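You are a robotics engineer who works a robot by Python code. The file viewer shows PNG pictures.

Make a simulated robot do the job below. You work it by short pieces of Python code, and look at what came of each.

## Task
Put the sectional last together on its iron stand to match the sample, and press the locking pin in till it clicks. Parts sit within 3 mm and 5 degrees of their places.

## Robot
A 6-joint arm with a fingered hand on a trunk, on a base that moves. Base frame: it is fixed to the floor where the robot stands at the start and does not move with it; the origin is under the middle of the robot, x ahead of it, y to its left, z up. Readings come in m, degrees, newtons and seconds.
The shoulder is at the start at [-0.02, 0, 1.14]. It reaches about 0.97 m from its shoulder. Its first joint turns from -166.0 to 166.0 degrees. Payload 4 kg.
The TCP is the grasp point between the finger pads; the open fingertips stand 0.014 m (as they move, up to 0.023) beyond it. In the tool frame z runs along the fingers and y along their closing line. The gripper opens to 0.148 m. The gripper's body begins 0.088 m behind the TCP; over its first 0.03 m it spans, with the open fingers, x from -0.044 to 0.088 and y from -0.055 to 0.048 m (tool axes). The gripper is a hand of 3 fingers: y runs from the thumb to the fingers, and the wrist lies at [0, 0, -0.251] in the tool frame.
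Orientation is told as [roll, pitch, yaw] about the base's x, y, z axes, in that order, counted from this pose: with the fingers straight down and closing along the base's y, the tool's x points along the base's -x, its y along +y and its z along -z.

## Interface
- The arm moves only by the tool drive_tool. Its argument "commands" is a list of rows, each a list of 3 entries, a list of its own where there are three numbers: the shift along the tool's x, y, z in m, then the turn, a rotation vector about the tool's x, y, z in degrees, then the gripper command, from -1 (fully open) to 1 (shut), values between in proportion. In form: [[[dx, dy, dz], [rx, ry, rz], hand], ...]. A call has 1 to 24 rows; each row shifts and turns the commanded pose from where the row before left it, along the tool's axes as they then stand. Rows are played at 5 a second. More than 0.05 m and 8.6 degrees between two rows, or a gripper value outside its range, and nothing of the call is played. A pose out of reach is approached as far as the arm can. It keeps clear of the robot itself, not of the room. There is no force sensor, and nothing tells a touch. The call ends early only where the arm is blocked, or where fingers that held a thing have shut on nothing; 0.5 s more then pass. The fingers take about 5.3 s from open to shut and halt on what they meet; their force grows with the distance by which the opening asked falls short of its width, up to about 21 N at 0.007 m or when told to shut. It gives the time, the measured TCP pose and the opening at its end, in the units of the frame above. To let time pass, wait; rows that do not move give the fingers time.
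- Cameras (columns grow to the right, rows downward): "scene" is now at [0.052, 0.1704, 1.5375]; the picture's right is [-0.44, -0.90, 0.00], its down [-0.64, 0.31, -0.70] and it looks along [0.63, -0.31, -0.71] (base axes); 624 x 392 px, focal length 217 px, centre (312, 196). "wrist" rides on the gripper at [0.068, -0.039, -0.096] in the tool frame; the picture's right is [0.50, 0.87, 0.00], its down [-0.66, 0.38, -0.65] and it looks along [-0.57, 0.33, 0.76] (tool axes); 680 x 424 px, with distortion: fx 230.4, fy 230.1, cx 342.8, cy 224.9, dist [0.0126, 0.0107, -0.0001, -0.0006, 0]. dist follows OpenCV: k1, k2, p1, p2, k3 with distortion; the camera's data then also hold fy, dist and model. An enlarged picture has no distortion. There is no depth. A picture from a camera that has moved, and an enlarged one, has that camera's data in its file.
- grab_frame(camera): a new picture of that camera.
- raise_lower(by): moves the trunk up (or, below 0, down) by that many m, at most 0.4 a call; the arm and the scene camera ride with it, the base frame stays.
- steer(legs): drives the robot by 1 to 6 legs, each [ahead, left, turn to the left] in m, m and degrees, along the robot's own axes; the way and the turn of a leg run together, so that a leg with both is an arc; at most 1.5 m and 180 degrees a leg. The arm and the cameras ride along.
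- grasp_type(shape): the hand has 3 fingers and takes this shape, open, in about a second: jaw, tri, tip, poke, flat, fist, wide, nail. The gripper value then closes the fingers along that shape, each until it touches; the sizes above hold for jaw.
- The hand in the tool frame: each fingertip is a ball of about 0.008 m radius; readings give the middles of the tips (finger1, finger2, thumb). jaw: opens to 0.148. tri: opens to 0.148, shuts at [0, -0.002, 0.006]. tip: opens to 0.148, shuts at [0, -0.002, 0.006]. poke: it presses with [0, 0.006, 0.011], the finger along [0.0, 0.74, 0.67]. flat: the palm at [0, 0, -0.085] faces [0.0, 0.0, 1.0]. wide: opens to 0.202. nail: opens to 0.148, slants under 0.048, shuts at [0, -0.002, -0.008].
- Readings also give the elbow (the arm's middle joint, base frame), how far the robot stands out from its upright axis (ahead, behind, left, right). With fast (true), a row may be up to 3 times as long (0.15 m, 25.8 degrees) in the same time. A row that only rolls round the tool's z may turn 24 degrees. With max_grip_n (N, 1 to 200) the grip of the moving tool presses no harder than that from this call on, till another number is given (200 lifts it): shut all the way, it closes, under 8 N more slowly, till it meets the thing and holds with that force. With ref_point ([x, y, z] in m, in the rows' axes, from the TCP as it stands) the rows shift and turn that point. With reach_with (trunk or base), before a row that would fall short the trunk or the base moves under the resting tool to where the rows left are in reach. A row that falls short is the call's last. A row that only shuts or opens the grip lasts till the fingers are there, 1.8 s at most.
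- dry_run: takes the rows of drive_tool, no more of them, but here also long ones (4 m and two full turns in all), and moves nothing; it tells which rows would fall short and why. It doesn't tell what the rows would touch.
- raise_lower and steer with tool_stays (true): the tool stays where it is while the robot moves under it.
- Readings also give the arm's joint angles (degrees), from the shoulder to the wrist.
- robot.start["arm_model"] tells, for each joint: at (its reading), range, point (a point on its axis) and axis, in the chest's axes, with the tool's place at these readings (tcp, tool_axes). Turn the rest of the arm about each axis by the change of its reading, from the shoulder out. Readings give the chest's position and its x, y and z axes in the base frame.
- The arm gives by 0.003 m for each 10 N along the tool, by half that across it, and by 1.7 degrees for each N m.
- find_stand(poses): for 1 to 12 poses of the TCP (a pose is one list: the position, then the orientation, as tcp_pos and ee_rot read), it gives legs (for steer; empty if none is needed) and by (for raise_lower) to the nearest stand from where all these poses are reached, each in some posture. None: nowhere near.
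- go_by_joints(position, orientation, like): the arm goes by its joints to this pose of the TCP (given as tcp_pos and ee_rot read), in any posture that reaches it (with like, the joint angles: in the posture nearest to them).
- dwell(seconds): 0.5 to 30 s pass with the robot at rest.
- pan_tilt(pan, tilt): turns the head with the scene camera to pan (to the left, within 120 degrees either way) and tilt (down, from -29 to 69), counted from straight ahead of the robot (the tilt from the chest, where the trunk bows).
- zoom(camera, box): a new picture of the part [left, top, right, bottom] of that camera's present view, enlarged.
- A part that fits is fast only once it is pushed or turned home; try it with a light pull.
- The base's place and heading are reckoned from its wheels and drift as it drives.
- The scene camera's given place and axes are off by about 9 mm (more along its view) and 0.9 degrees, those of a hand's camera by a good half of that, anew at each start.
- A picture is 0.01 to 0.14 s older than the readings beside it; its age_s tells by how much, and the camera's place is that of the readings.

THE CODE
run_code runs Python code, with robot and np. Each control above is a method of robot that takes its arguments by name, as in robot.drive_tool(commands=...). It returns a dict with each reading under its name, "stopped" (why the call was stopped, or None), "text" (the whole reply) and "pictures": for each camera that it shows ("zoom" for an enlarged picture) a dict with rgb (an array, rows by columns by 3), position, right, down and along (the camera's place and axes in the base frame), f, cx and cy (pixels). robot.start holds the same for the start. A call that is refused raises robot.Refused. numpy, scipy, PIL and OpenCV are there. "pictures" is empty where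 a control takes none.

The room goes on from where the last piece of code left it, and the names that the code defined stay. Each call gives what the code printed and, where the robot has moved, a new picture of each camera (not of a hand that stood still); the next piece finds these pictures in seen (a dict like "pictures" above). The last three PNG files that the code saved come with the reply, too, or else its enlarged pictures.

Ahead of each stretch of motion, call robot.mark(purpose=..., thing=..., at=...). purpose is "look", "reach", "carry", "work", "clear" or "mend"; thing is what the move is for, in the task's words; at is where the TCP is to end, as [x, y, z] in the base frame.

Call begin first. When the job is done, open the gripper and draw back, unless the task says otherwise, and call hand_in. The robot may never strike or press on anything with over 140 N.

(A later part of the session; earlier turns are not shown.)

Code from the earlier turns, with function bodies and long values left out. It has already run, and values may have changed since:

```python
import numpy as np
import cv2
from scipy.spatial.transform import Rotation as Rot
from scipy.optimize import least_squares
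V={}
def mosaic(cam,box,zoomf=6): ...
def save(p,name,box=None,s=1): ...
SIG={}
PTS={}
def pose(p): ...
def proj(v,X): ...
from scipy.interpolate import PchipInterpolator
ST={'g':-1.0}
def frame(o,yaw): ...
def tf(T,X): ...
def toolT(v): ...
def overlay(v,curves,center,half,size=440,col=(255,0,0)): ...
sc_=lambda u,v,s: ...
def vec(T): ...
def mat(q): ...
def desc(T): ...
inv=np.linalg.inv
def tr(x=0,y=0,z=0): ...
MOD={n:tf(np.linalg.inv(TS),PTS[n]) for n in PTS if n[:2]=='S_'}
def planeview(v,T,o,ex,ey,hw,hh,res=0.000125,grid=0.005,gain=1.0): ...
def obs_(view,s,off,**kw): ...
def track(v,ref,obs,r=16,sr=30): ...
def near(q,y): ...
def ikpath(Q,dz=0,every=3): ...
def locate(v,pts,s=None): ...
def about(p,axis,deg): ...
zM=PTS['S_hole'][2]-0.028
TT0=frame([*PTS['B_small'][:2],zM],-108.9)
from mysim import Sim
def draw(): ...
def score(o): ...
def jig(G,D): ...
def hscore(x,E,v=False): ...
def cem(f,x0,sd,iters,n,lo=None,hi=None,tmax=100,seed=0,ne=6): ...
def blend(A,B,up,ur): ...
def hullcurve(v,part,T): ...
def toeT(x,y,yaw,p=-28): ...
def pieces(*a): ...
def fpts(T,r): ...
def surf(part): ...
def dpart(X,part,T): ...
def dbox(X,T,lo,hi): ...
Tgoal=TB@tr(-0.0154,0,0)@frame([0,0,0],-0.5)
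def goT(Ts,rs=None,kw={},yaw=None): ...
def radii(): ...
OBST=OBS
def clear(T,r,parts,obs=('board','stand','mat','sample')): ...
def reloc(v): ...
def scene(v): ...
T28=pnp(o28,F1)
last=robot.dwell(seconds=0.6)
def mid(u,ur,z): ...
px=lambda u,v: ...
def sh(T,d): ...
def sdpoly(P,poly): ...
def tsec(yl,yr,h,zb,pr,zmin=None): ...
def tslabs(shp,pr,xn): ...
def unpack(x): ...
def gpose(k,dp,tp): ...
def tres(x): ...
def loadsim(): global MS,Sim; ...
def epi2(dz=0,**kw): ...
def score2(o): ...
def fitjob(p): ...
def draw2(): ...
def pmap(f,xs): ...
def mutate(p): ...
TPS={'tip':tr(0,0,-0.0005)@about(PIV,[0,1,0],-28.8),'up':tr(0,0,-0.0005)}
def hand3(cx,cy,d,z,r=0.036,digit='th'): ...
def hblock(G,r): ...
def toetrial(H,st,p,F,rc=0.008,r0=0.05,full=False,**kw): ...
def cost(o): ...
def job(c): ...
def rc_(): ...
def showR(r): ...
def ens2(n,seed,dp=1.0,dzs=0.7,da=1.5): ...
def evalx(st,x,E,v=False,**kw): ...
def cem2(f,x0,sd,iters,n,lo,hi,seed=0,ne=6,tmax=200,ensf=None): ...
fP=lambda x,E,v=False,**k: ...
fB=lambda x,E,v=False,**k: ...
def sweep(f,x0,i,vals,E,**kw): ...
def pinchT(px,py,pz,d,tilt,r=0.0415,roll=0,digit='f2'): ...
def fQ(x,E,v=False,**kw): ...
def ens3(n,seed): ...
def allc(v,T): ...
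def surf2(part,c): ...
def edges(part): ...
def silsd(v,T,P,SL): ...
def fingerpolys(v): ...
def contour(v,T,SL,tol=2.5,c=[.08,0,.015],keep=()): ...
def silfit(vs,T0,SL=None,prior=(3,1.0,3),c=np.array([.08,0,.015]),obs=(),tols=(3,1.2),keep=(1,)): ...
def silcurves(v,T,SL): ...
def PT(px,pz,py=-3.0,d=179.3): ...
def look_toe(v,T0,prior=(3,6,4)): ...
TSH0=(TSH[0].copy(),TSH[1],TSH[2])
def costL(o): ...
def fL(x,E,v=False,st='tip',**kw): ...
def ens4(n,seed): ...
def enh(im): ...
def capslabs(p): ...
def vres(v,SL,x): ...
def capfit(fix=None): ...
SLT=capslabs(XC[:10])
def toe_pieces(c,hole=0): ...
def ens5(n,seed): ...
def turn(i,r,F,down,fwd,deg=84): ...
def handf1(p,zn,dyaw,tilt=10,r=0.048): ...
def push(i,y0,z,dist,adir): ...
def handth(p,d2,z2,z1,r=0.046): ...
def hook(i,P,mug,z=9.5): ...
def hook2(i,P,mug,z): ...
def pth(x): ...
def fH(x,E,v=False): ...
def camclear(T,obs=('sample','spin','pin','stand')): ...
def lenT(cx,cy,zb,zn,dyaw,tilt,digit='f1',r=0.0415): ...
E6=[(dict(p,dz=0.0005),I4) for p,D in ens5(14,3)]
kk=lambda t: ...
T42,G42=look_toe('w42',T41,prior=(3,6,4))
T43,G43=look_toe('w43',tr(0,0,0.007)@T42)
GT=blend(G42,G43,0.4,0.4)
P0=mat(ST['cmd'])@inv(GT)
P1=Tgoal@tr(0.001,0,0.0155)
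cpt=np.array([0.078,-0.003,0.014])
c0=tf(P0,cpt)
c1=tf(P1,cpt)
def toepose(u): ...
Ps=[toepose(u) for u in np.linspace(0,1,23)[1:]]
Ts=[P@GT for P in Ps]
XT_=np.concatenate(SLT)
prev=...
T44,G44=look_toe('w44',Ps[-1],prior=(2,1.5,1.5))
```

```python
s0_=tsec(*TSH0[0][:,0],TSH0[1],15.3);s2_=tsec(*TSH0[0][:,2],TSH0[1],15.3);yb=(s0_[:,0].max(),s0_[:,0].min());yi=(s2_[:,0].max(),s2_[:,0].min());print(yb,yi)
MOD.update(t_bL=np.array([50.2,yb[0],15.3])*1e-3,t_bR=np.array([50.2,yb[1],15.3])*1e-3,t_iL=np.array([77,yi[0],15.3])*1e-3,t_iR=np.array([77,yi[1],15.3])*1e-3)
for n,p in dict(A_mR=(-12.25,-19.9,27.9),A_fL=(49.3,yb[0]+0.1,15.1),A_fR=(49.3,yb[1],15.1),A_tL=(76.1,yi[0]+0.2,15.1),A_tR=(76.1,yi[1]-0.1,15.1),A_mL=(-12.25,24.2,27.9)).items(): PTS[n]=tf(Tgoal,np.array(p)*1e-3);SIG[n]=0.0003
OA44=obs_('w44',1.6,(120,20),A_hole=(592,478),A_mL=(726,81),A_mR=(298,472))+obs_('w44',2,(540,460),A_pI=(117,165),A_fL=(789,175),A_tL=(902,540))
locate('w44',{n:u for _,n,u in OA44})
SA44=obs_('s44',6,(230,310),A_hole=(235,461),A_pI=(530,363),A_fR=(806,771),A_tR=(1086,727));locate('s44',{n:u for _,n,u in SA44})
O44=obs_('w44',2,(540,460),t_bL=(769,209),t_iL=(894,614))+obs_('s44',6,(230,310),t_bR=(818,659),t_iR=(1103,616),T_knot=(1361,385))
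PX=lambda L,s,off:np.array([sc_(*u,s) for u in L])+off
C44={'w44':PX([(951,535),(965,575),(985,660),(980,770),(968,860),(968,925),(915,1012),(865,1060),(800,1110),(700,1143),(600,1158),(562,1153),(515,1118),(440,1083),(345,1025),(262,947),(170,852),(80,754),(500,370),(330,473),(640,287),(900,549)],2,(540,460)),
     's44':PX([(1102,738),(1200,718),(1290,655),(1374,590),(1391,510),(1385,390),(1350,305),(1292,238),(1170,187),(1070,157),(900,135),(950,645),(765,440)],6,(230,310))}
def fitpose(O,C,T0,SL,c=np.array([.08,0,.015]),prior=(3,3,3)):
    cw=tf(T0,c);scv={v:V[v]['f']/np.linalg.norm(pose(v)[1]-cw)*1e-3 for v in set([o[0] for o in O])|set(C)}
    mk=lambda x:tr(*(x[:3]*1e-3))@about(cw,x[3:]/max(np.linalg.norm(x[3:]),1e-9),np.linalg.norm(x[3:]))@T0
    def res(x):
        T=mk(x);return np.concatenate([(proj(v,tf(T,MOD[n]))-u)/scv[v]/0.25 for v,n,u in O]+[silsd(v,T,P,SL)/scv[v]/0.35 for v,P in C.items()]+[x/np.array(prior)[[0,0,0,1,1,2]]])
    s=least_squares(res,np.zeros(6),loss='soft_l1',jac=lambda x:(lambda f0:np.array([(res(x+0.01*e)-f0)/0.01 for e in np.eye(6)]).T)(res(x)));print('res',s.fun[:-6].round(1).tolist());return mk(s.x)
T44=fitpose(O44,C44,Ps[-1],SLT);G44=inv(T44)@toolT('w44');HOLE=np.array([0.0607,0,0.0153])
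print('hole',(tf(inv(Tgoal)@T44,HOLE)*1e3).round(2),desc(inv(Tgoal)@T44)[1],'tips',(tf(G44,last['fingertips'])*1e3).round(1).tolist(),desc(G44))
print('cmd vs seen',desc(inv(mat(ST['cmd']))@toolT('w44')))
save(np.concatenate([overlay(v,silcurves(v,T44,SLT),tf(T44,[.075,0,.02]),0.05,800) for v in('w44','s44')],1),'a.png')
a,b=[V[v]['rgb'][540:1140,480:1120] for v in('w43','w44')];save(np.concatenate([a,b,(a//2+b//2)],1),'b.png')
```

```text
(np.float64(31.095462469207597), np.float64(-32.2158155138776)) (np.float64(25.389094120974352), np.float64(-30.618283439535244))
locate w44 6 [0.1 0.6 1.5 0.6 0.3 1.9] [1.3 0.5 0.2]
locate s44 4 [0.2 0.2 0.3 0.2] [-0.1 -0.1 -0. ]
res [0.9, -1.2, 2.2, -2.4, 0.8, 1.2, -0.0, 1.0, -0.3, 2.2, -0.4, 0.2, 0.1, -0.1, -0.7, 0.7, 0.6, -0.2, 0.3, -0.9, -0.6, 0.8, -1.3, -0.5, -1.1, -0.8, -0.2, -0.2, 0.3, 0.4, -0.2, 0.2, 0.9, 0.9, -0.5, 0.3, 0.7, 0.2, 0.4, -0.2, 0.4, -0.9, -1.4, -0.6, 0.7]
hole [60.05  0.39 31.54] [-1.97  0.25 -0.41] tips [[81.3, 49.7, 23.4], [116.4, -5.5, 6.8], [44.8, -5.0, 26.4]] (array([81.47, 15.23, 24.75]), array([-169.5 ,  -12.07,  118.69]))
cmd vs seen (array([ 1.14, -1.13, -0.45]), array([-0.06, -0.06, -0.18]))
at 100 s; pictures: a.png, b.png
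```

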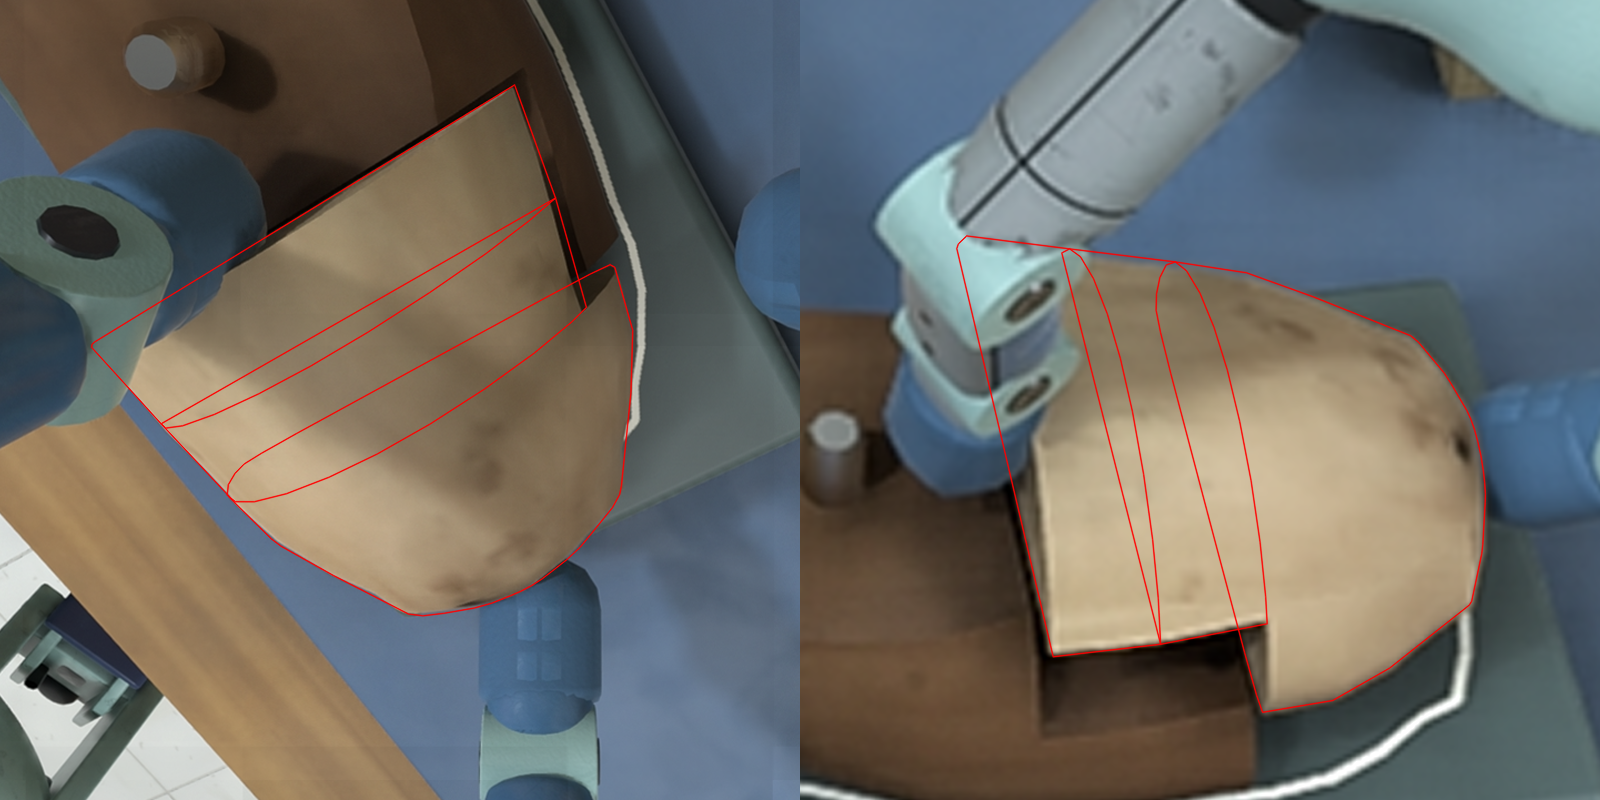

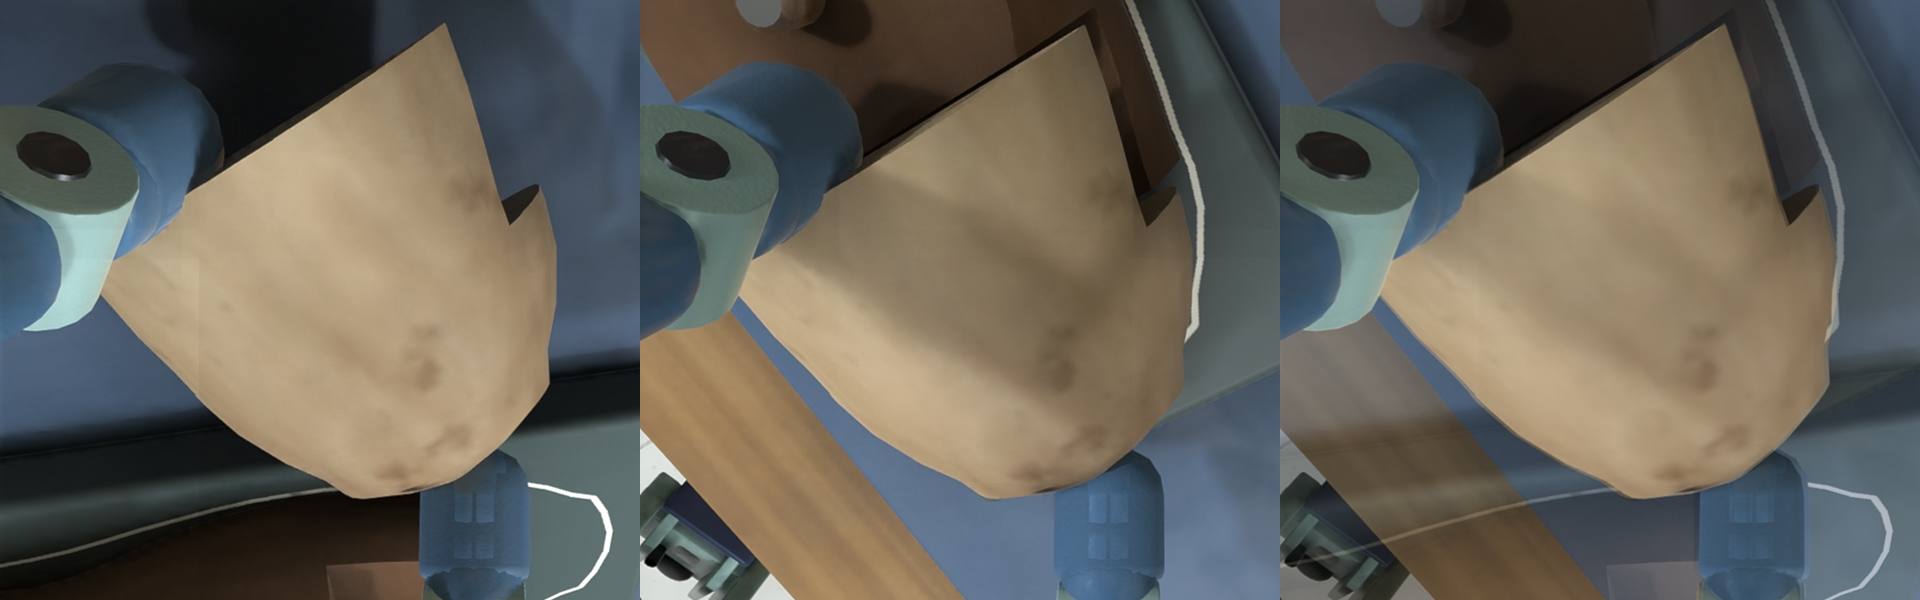

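```python
def rel(a):
    i,h,dx,dy,hole,comp=a
    p=dict(E6[i][0],mu=0.3);p.pop('dz')
    H=tr(0,0.2,0.0005)@lenT(69.8,-3.3,9.5,23.2,0,5);s=Sim('toe',tr(0,0.2,0)@TPS['tip'],H,0.048,static=('sole',),hole=hole,**p).run(1.5,r=0.038,F=3).run(0.5,tr(0,0,0.02)@H)
    G=inv(s.T(s.pb))@s.T(s.hb);s.run(0.6,tr(0,0.2,0.025)@G).run(1.2,tr(0,0,0.02)@G).run(0.1);G=inv(s.T(s.pb))@s.T(s.hb)
    H=tr(dx*1e-3,dy*1e-3,h*1e-3)@G;s.run(0.7,H).run(0.1);a_=s.state((60.7,0,15.3));s.run(0.7,tr(0,comp*1e-3,0)@H,r=0.049).run(0.4);b=s.state((60.7,0,15.3))
    return str(a)+' '+a_[:a_.index(' r [')]+' -> '+b[:b.index(' r [')]
for l in pmap(rel,[(i,h,dx,dy,4.2,0) for i in(0,) for h in(7.5,9) for dx,dy in[(0,0),(0,1),(0,-1),(0.7,0),(-0.7,0),(0,2)]]+[(1,7.5,0,0,4.0,0),(2,7.5,0,0,4.5,0),(3,7.5,0,0,4.2,2),(3,11,0,0,4.2,0),(3,11,0,1.5,4.2,0)]): print(l)
```

```text
(0, 7.5, 0, 0, 4.2, 0) ref [60.7, -0.0, 22.8] rpy [-0.0, -0.0, 0.0] -> ref [60.4, -0.3, 15.5] rpy [-0.0, 2.0, -0.0]
(0, 7.5, 0, 1, 4.2, 0) ref [60.7, 0.8, 23.0] rpy [-0.0, 0.0, 0.0] -> ref [60.5, -0.3, 15.5] rpy [-0.0, 2.0, -0.0]
(0, 7.5, 0, -1, 4.2, 0) ref [60.8, -0.8, 23.0] rpy [0.0, 0.0, -0.0] -> ref [60.4, -0.1, 15.5] rpy [0.0, 2.0, 0.0]
(0, 7.5, 0.7, 0, 4.2, 0) ref [61.4, -0.0, 22.8] rpy [-0.0, -0.0, 0.0] -> ref [60.3, 0.2, 15.6] rpy [0.0, 2.0, 0.0]
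(0, 7.5, -0.7, 0, 4.2, 0) ref [60.0, -0.0, 22.8] rpy [-0.0, -0.0, 0.0] -> ref [60.4, -0.3, 15.5] rpy [0.0, 2.0, 0.0]
(0, 7.5, 0, 2, 4.2, 0) ref [60.9, 1.7, 25.2] rpy [-0.0, 3.0, 0.0] -> ref [60.6, 0.4, 15.5] rpy [0.0, 2.0, 1.0]
(0, 9, 0, 0, 4.2, 0) ref [60.7, -0.0, 24.3] rpy [-0.0, -0.0, 0.0] -> ref [60.4, -0.2, 15.6] rpy [-0.0, 2.0, -0.0]
(0, 9, 0, 1, 4.2, 0) ref [60.7, 1.0, 24.3] rpy [-0.0, -0.0, 0.0] -> ref [60.5, -0.4, 15.5] rpy [-0.0, 2.0, -1.0]
(0, 9, 0, -1, 4.2, 0) ref [60.7, -1.0, 24.3] rpy [-0.0, -0.0, 0.0] -> ref [60.3, -0.1, 15.6] rpy [0.0, 2.0, 0.0]
(0, 9, 0.7, 0, 4.2, 0) ref [61.4, -0.0, 24.3] rpy [-0.0, -0.0, 0.0] -> ref [60.3, -0.2, 15.6] rpy [-0.0, 2.0, -0.0]
(0, 9, -0.7, 0, 4.2, 0) ref [60.0, -0.0, 24.3] rpy [-0.0, -0.0, 0.0] -> ref [60.4, -0.3, 15.6] rpy [-0.0, 2.0, -0.0]
(0, 9, 0, 2, 4.2, 0) ref [60.8, 1.9, 25.2] rpy [-0.0, 1.0, 0.0] -> ref [60.3, 0.2, 15.6] rpy [0.0, 2.0, 0.0]
(1, 7.5, 0, 0, 4.0, 0) ref [60.7, -0.0, 22.8] rpy [-0.0, -0.0, 0.0] -> ref [60.5, 0.1, 15.5] rpy [-0.0, 2.0, -0.0]
(2, 7.5, 0, 0, 4.5, 0) ref [60.7, -0.0, 22.8] rpy [-0.0, -0.0, 0.0] -> ref [60.3, -0.5, 15.6] rpy [0.0, 2.0, 0.0]
(3, 7.5, 0, 0, 4.2, 2) ref [60.7, -0.0, 22.8] rpy [-0.0, -0.0, 0.0] -> ref [60.3, -0.2, 15.6] rpy [-0.0, 2.0, -0.0]
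(3, 11, 0, 0, 4.2, 0) ref [60.7, -0.0, 26.3] rpy [-0.0, -0.0, 0.0] -> ref [60.6, -0.1, 15.5] rpy [-0.0, 2.0, -1.0]
(3, 11, 0, 1.5, 4.2, 0) ref [60.7, 1.5, 26.3] rpy [-0.0, -0.0, 0.0] -> ref [60.6, -0.3, 15.5] rpy [-0.0, 2.0, -0.0]
at 100 s; pictures: none, as the robot has not moved
```

```python
Pg=Tgoal@tr(0.0001,0.0001,0.0162);C0=mat(ST['cmd']);C1=Pg@inv(T44)@C0
robot.mark(purpose='carry',thing='toe',at=[float(x) for x in C1[:3,3]-[0,0,0.008]])
goT([sh(blend(C0,C1,0.7,0.7),[0,0,-0.0005]),sh(C1,[0,0,-0.002]),sh(C1,[0,0,-0.0045]),sh(C1,[0,0,-0.0068]),sh(C1,[0,0,-0.0082])])
V['w45']=mosaic('wrist',[100,0,640,400],4);V['s45']=mosaic('scene',[275,172,445,280])
ot=track('w45','w44',O44[:2],r=14,sr=30);print(radii())
sa=track('s45','s44',SA44[:2],r=7,sr=8)
save(V['w45'],'a.png',(540,460,1100,1080),2);save(V['s45'],'b.png',(230,310,490,490),6)
```

```text
{'stopped': None, 'clock': 101.5, 'tcp_pos': [0.6311, -0.0114, 0.9217], 'ee_rot': [-10.4, 12.2, -170.9], 'opening': 0.0663, 'fingertips': [[0.0294, 0.0175, 0.0045], [-0.0379, 0.0222, 0.0063], [0.0002, -0.0415, 0.006]], 'joint angles': [23.2, 24.0, 0.0, 120.3, 37.8, 30.0, 24.1], 'chest position': [0.1661, 0.0997, 1.1433]}
t_bL [ 0. -0.]; t_iL [-0.1 -0.2]; 
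(array([34.2, 43.9, 41.5]), array([4.5, 6.3, 6. ]))
A_hole [-0.  0.]; A_pI [0. 0.];
at 102 s; pictures: scene, wrist, a.png, b.png
```

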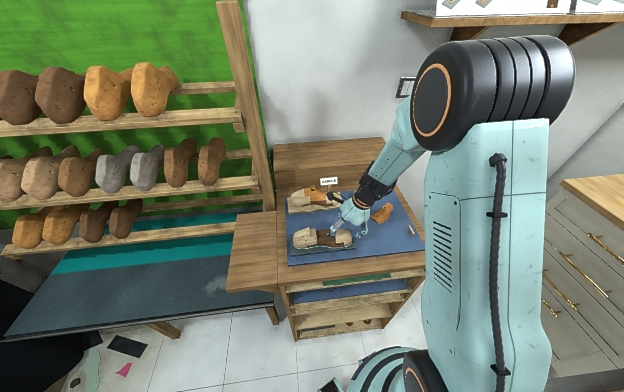

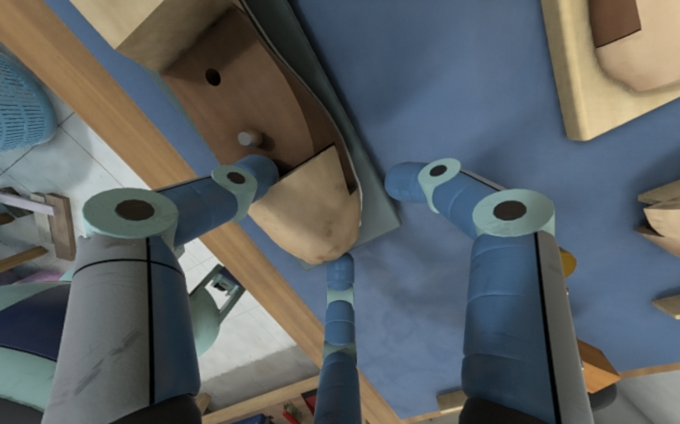

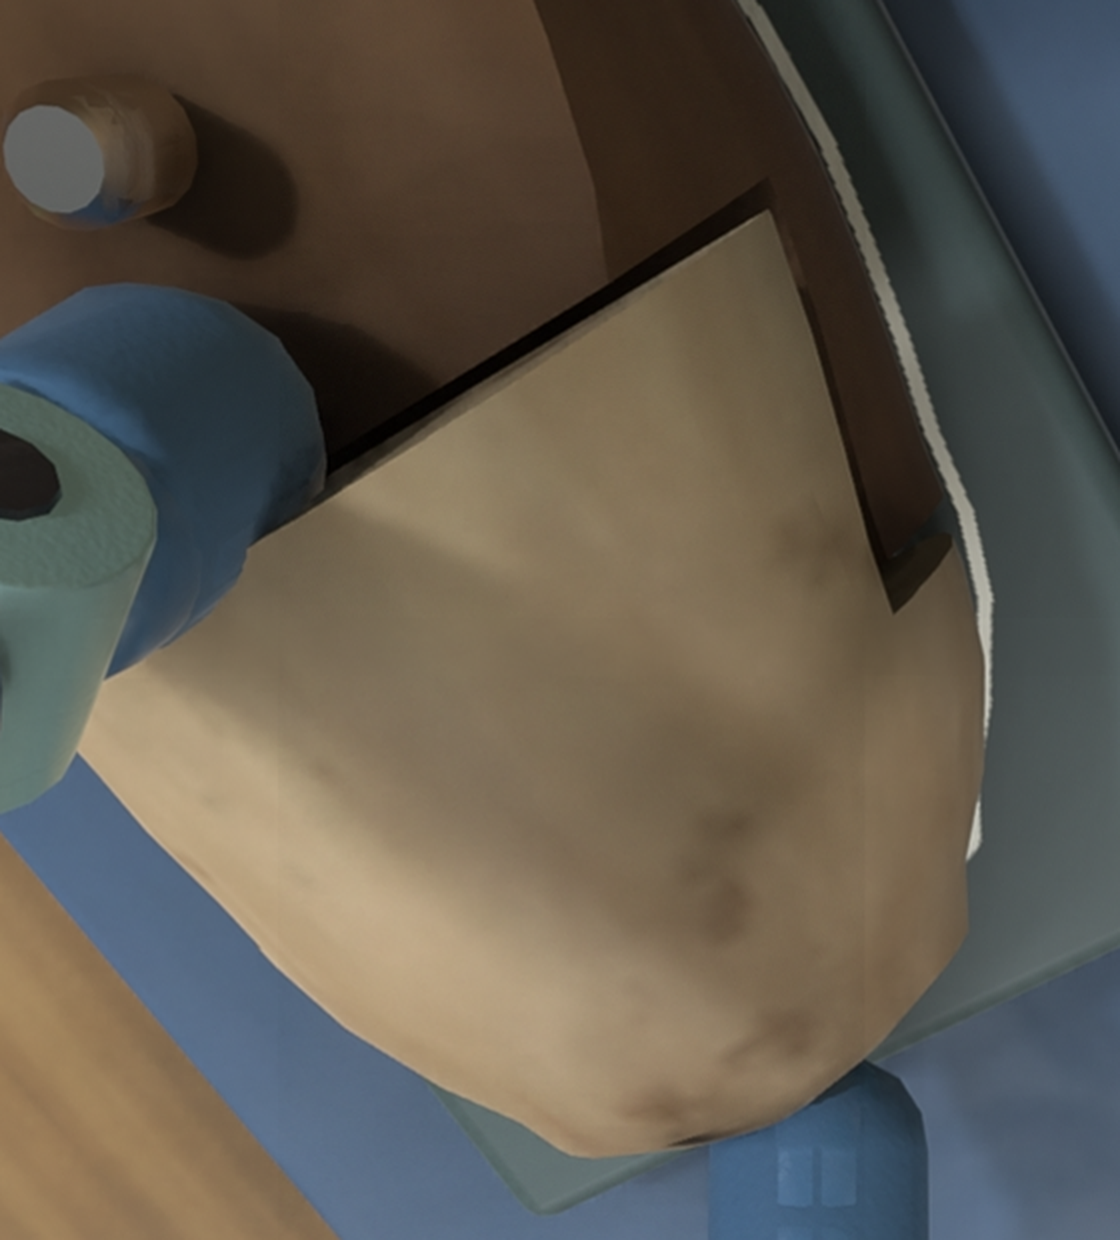

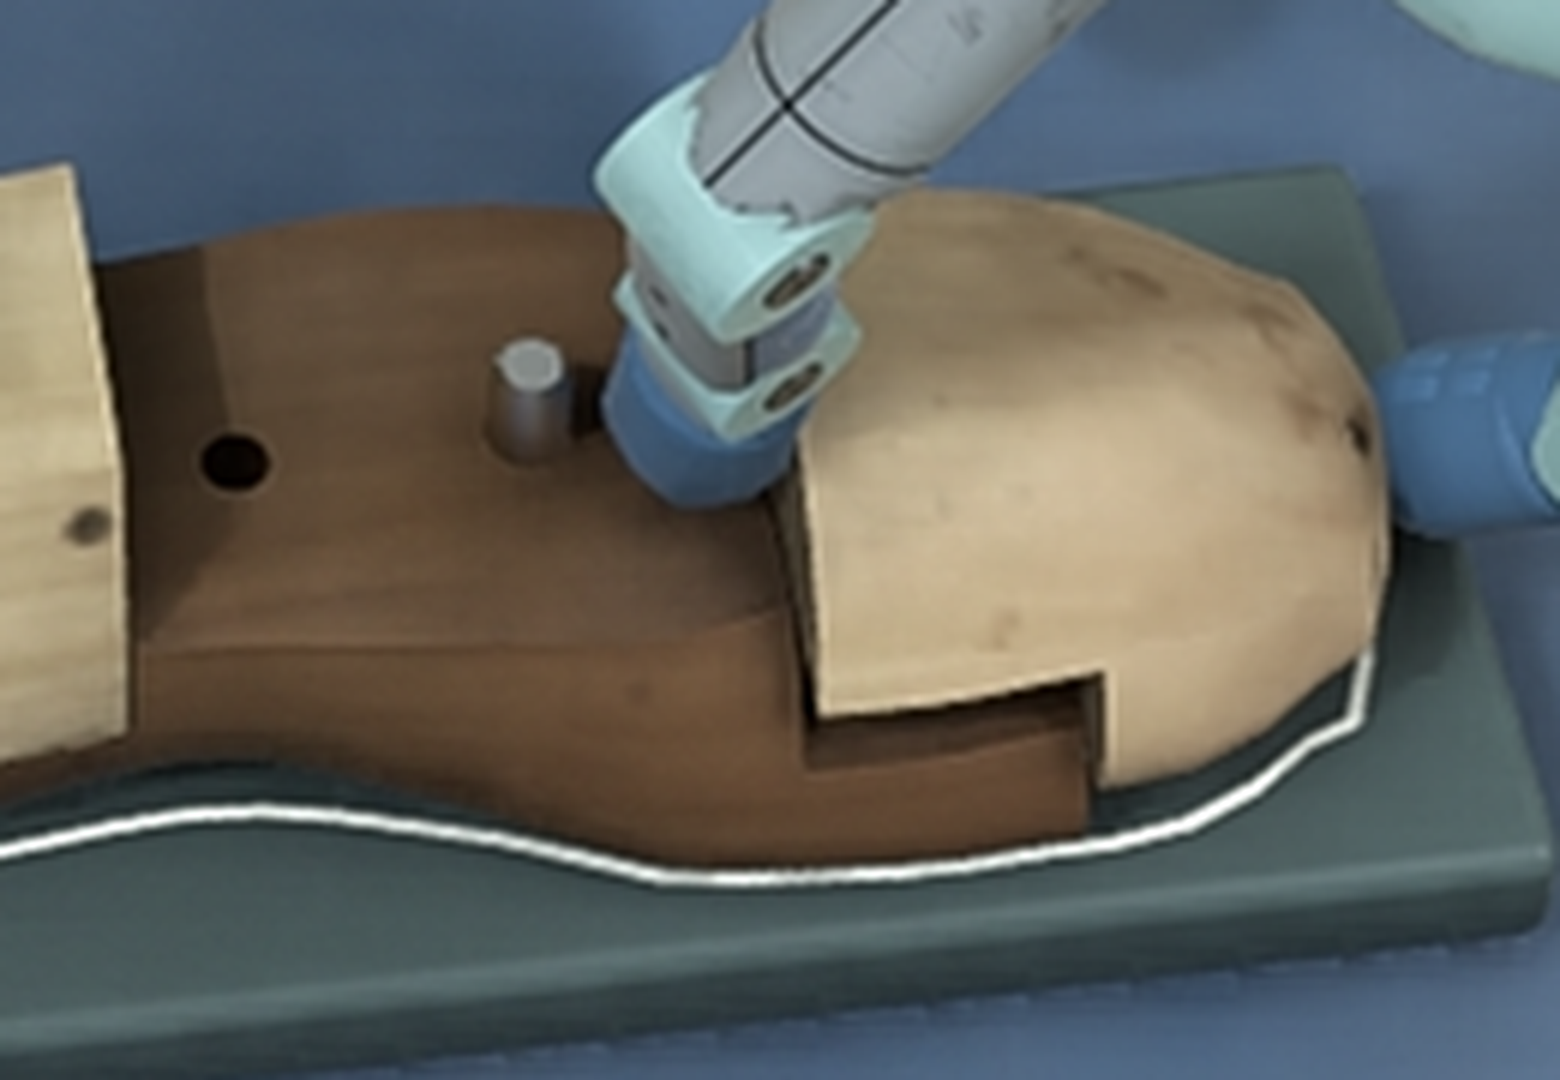

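```python
V['s45']['R'],V['s45']['P']=pose('s44')
locate('w45',{n:u for _,n,u in obs_('w45',2,(540,460),A_pI=(54,159),A_fL=(768,180),A_tL=(887,560))})
P=toolT('w45')@inv(G44);hh=tf(inv(Tgoal)@P,HOLE)*1e3;print(hh.round(2),desc(inv(Tgoal)@P)[1],[((proj('s45',tf(P,MOD[n]))-(230,310))*6).round() for n in('t_bR','t_iR','T_knot')])
if hh[2]<24.6 and abs(hh[0]-60.7)<1 and abs(hh[1])<1.2:
    C0=mat(ST['cmd']);C1=sh(C0,[0,0,-0.001])
    goT([C1]);robot.mark(purpose='clear',thing='toe',at=[float(x) for x in C1[:3,3]]);goT([C1,C1],[0.048,0.048])
    V['w46']=mosaic('wrist',[100,0,640,400],4);V['s46']=mosaic('scene',[275,172,445,280]);print(radii())
    save(V['w46'],'a.png',(440,400,1160,1120),1.6);save(V['s46'],'b.png',(230,310,490,490),6)
```

```text
locate w45 3 [0.4 0.6 1.3] [ 1.4  0.5 -0.1]
[60.93  0.61 24.  ] [ 0.28 -0.01 -0.21] [array([821., 710.]), array([1101.,  665.]), array([1356.,  432.])]
{'stopped': None, 'clock': 101.9, 'tcp_pos': [0.6311, -0.0114, 0.9215], 'ee_rot': [-10.4, 12.2, -170.9], 'opening': 0.0664, 'fingertips': [[0.0294, 0.0175, 0.0045], [-0.0379, 0.0222, 0.0063], [0.0002, -0.0415, 0.006]], 'joint angles': [23.2, 24.1, 0.0, 120.3, 37.9, 30.0, 24.0], 'chest position': [0.166, 0.0998, 1.1433]}
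{'stopped': None, 'clock': 103.1, 'tcp_pos': [0.6315, -0.0122, 0.9193], 'ee_rot': [-10.3, 12.2, -170.9], 'opening': 0.0801, 'fingertips': [[0.0403, 0.0234, 0.0063], [-0.0422, 0.0235, 0.0063], [-0.0001, -0.049, 0.0058]], 'joint angles': [23.2, 24.2, 0.0, 120.4, 37.9, 29.8, 23.9], 'chest position': [0.1661, 0.0998, 1.1433]}
(array([46.6, 48.3, 49. ]), array([6.3, 6.3, 5.8]))
at 103 s; pictures: scene, wrist, a.png, b.png
```

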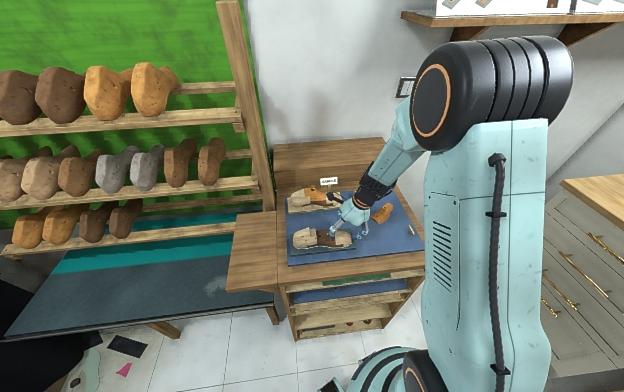

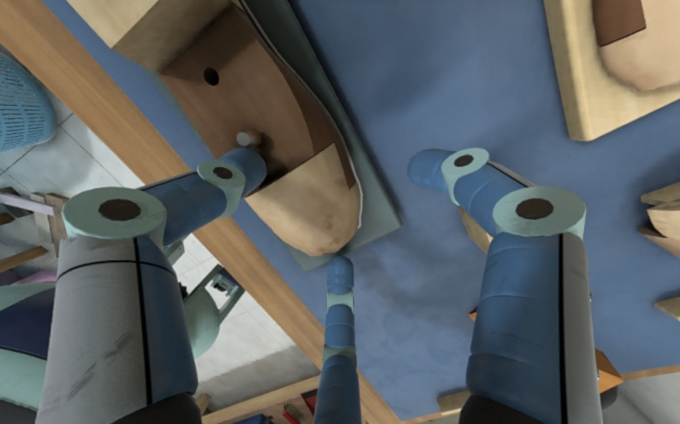

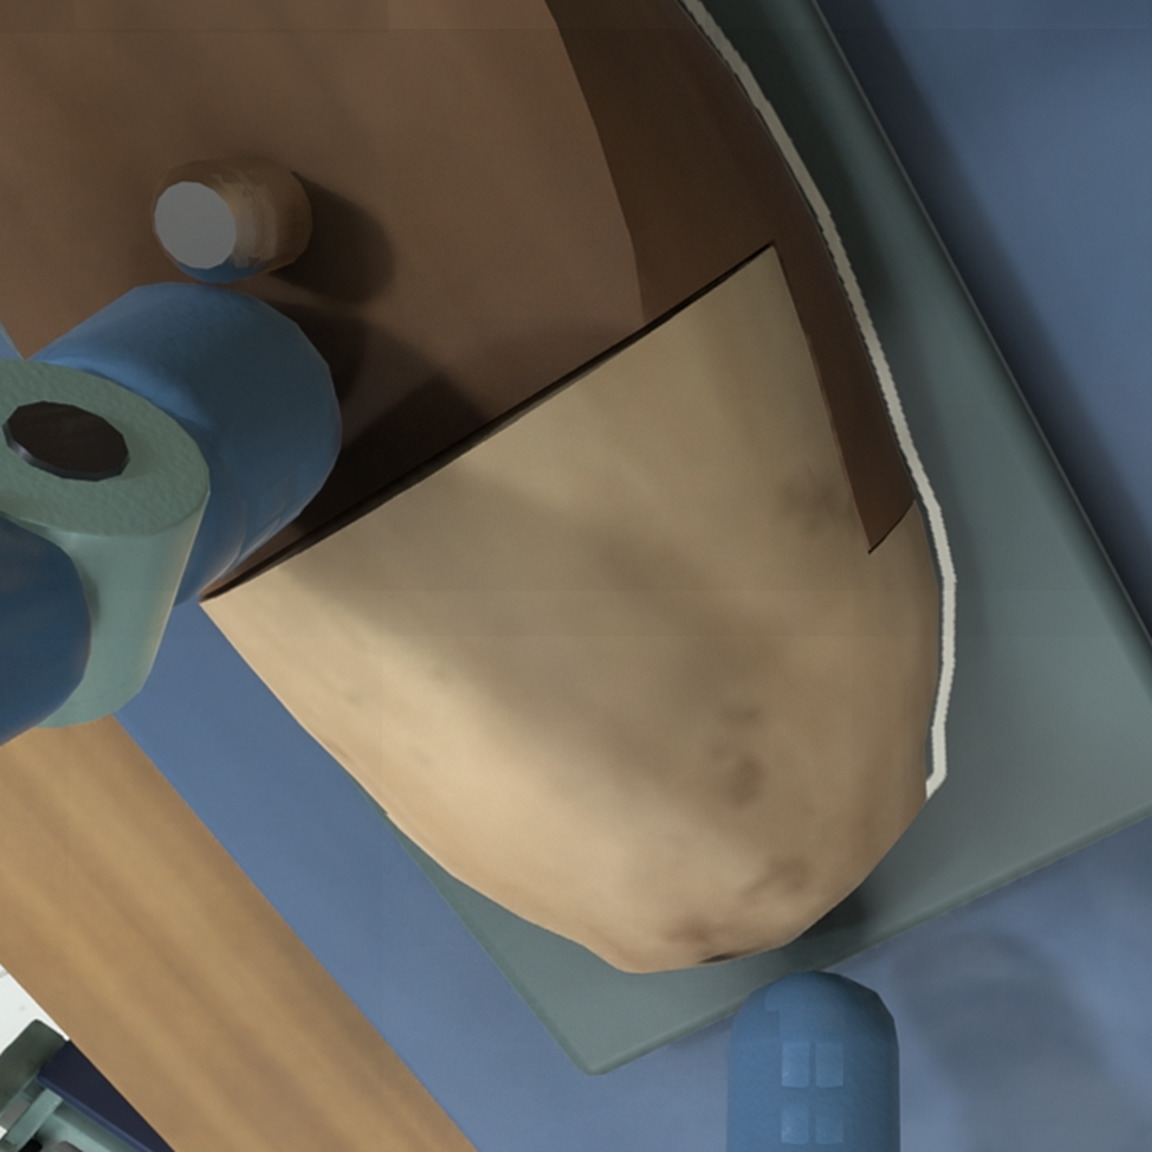

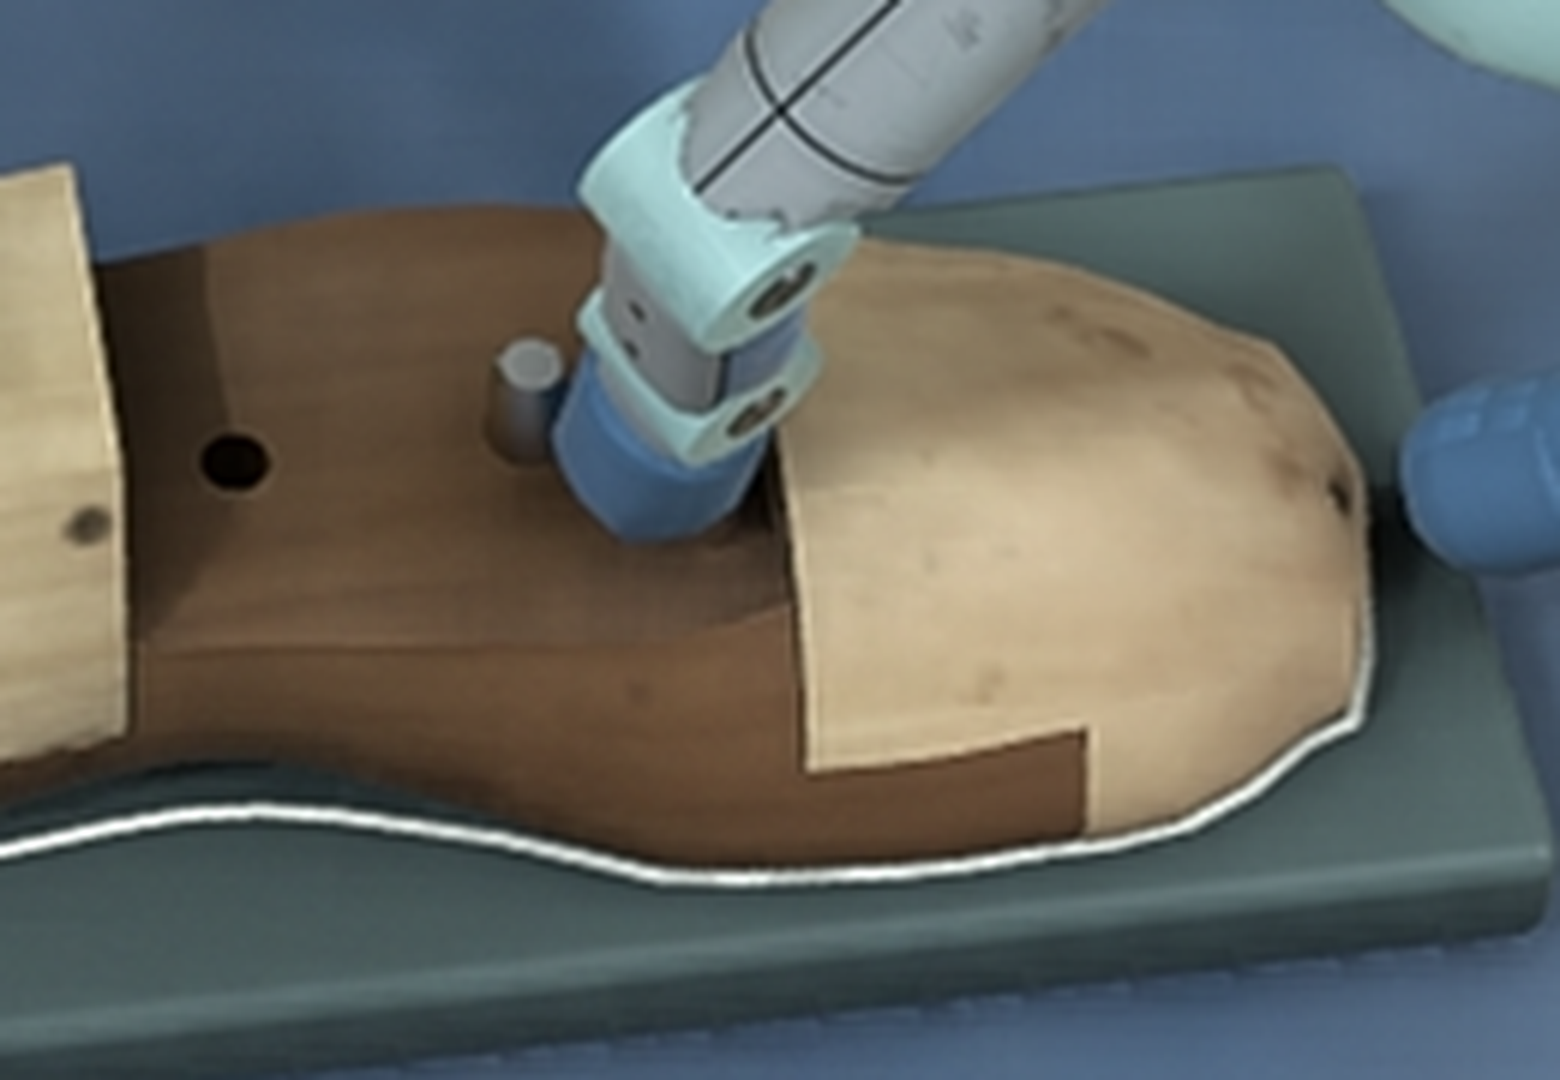

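```python
print({n:(tf(inv(TT0),PTS[n])*1e3).round(1).tolist() for n in PTS if n[0]=='I'})
fr=PTS['I_fL']-PTS['I_fR'];tp2=PTS['I_tL']-PTS['I_tR'];print(np.degrees(np.arctan2(fr[1],fr[0]))-90,np.degrees(np.arctan2(tp2[1],tp2[0]))-90)
TI=frame([*PTS['I_hole'][:2],PTS['I_hole'][2]-0.0693],np.degrees(np.arctan2(fr[1],fr[0]))-90)
print({n:(tf(inv(TI),PTS[n])*1e3).round(1).tolist() for n in PTS if n[0]=='I'})
c=tf(TI,[0.008,0,0.045]);ims=[]
for v in V:
    u=proj(v,c);h,w=V[v]['rgb'].shape[:2]
    if not(0<u[0]<w and 0<u[1]<h) or (c-pose(v)[1])@pose(v)[0][:,2]<0: continue
    a=overlay(v,[],c,0.06,300).copy();hsv=cv2.cvtColor(a,cv2.COLOR_RGB2HSV);n=((hsv[...,1]>150)&(hsv[...,0]>8)&(hsv[...,0]<20)).sum()
    if n<6000: continue
    cv2.putText(a,v,(5,20),0,0.6,(255,255,0),2);ims.append(a)
while len(ims)%6: ims.append(ims[0]*0)
save(np.concatenate([np.concatenate(ims[i:i+6],1) for i in range(0,len(ims),6)],0),'a.png')
```

```text
{'I_hole': [251.6, 96.1, 41.5], 'I_knot': [220.5, 79.3, 14.8], 'I_fL': [219.6, 53.1, 0.8], 'I_fR': [200.6, 91.6, -1.8], 'I_tR': [275.3, 121.8, 41.9], 'I_tL': [287.0, 101.9, 41.7], 'I_oL': [289.1, 98.9, 23.4], 'I_bL': [274.5, 81.6, 0.6], 'I_iL': [271.8, 85.9, 23.3], 'I_k2': [251.0, 69.4, 13.2]}
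-262.5098158901359 -258.49932087098205
{'I_hole': [0.0, 0.0, 69.3], 'I_knot': [35.3, 1.2, 42.5], 'I_fL': [47.7, 24.3, 28.5], 'I_fR': [47.7, -18.6, 25.9], 'I_tR': [-32.7, -12.5, 69.7], 'I_tL': [-34.3, 10.6, 69.4], 'I_oL': [-34.9, 14.2, 51.2], 'I_bL': [-14.1, 23.2, 28.3], 'I_iL': [-13.6, 18.1, 51.1], 'I_k2': [12.4, 23.7, 41.0]}
at 103 s; pictures: none, as the robot has not moved
```

```python
print(len(ims));TI=frame([*PTS['I_hole'][:2],zM-0.028],99.5)
c=tf(TI,[0.008,0,0.045]);ims=[]
for v in V:
    u=proj(v,c);h,w=V[v]['rgb'].shape[:2]
    if not(0<u[0]<w and 0<u[1]<h) or (c-pose(v)[1])@pose(v)[0][:,2]<0: continue
    a=overlay(v,[],c,0.06,300).copy();hsv=cv2.cvtColor(a,cv2.COLOR_RGB2HSV);n=((hsv[...,1]>150)&(hsv[...,0]>8)&(hsv[...,0]<20)).sum()
    if n<6000: continue
    cv2.putText(a,v,(5,20),0,0.6,(255,255,0),2);ims.append(a)
while len(ims)%6: ims.append(ims[0]*0)
save(np.concatenate([np.concatenate(ims[i:i+6],1) for i in range(0,len(ims),6)],0),'inst.png')
```

```text
42
at 103 s; pictures: none, as the robot has not moved
```

```python
M=np.concatenate([np.concatenate(ims[i:i+6],1) for i in range(0,len(ims),6)],0)
save(M[:1200],'a.png',None,0.85);save(M[1200:],'b.png',None,0.85)
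```

```text
at 103 s; pictures: a.png, b.png
```

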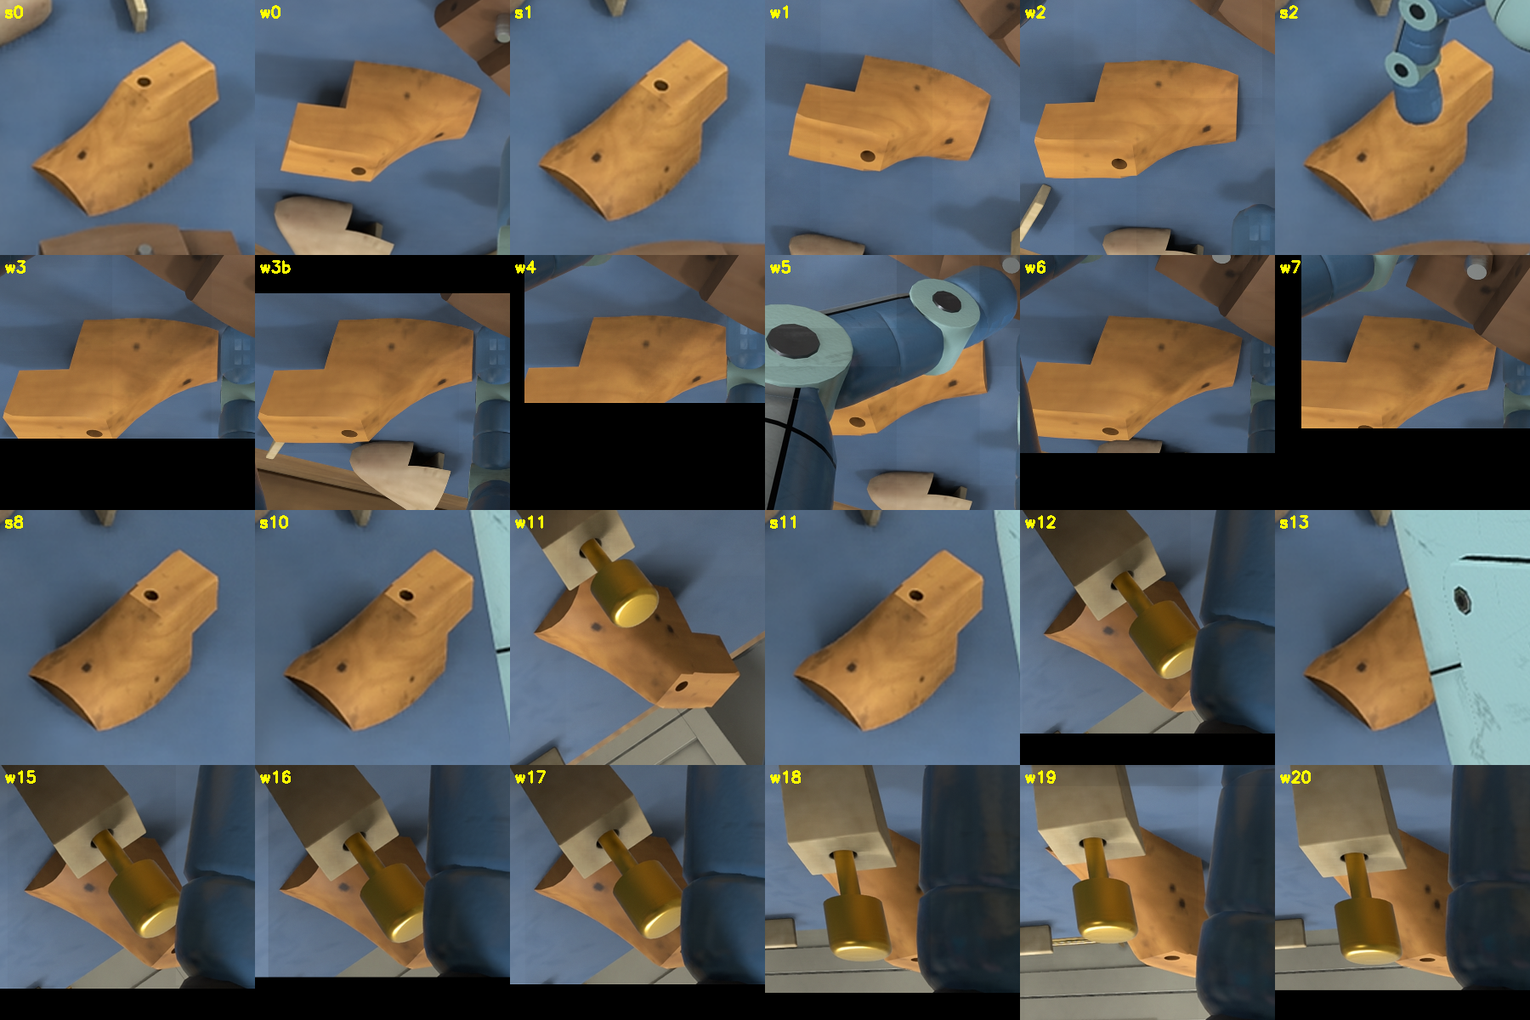

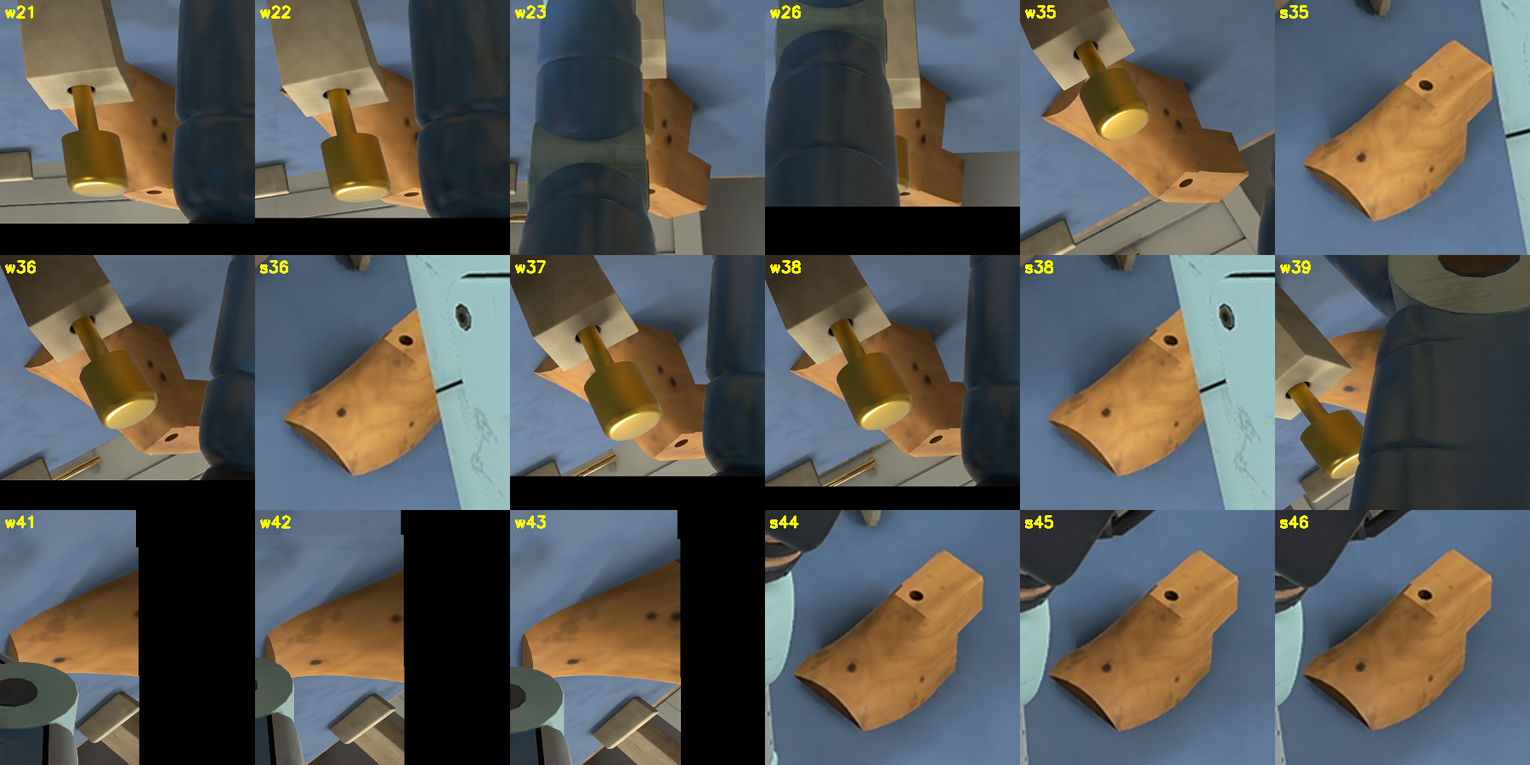

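```python
a=planeview('w33',Tgoal,[0.015,0,0.0279],[1,0,0],[0,1,0],0.04,0.035,res=0.0001,gain=1.6);b=planeview('w44',Tgoal,[0.018,0,0.0279],[1,0,0],[0,1,0],0.04,0.035,res=0.0001,gain=1.6)
save(np.concatenate([a,b],1),'a.png')
ims=[planeview(v,TI,[-0.012,0,0.0693],[1,0,0],[0,1,0],0.03,0.02,res=0.0001,gain=1.1) for v in('s35','w2','w6','w11')]
save(np.concatenate([np.concatenate(ims[:2],1),np.concatenate(ims[2:],1)],0),'b.png')
a=planeview('w28',T28@tr(0.0005,0.0008,0),[-0.0132,0,0.042],[0,1,0],[0,0,1],0.03,0.032,res=0.0001,gain=1.4);b=planeview('w28',T28@tr(0.0005,0.0008,0),[-0.0344,0,0.042],[0,1,0],[0,0,1],0.03,0.032,res=0.0001,gain=1.4)
save(np.concatenate([a,b],1),'c.png')
```

```text
at 103 s; pictures: a.png, b.png, c.png
```

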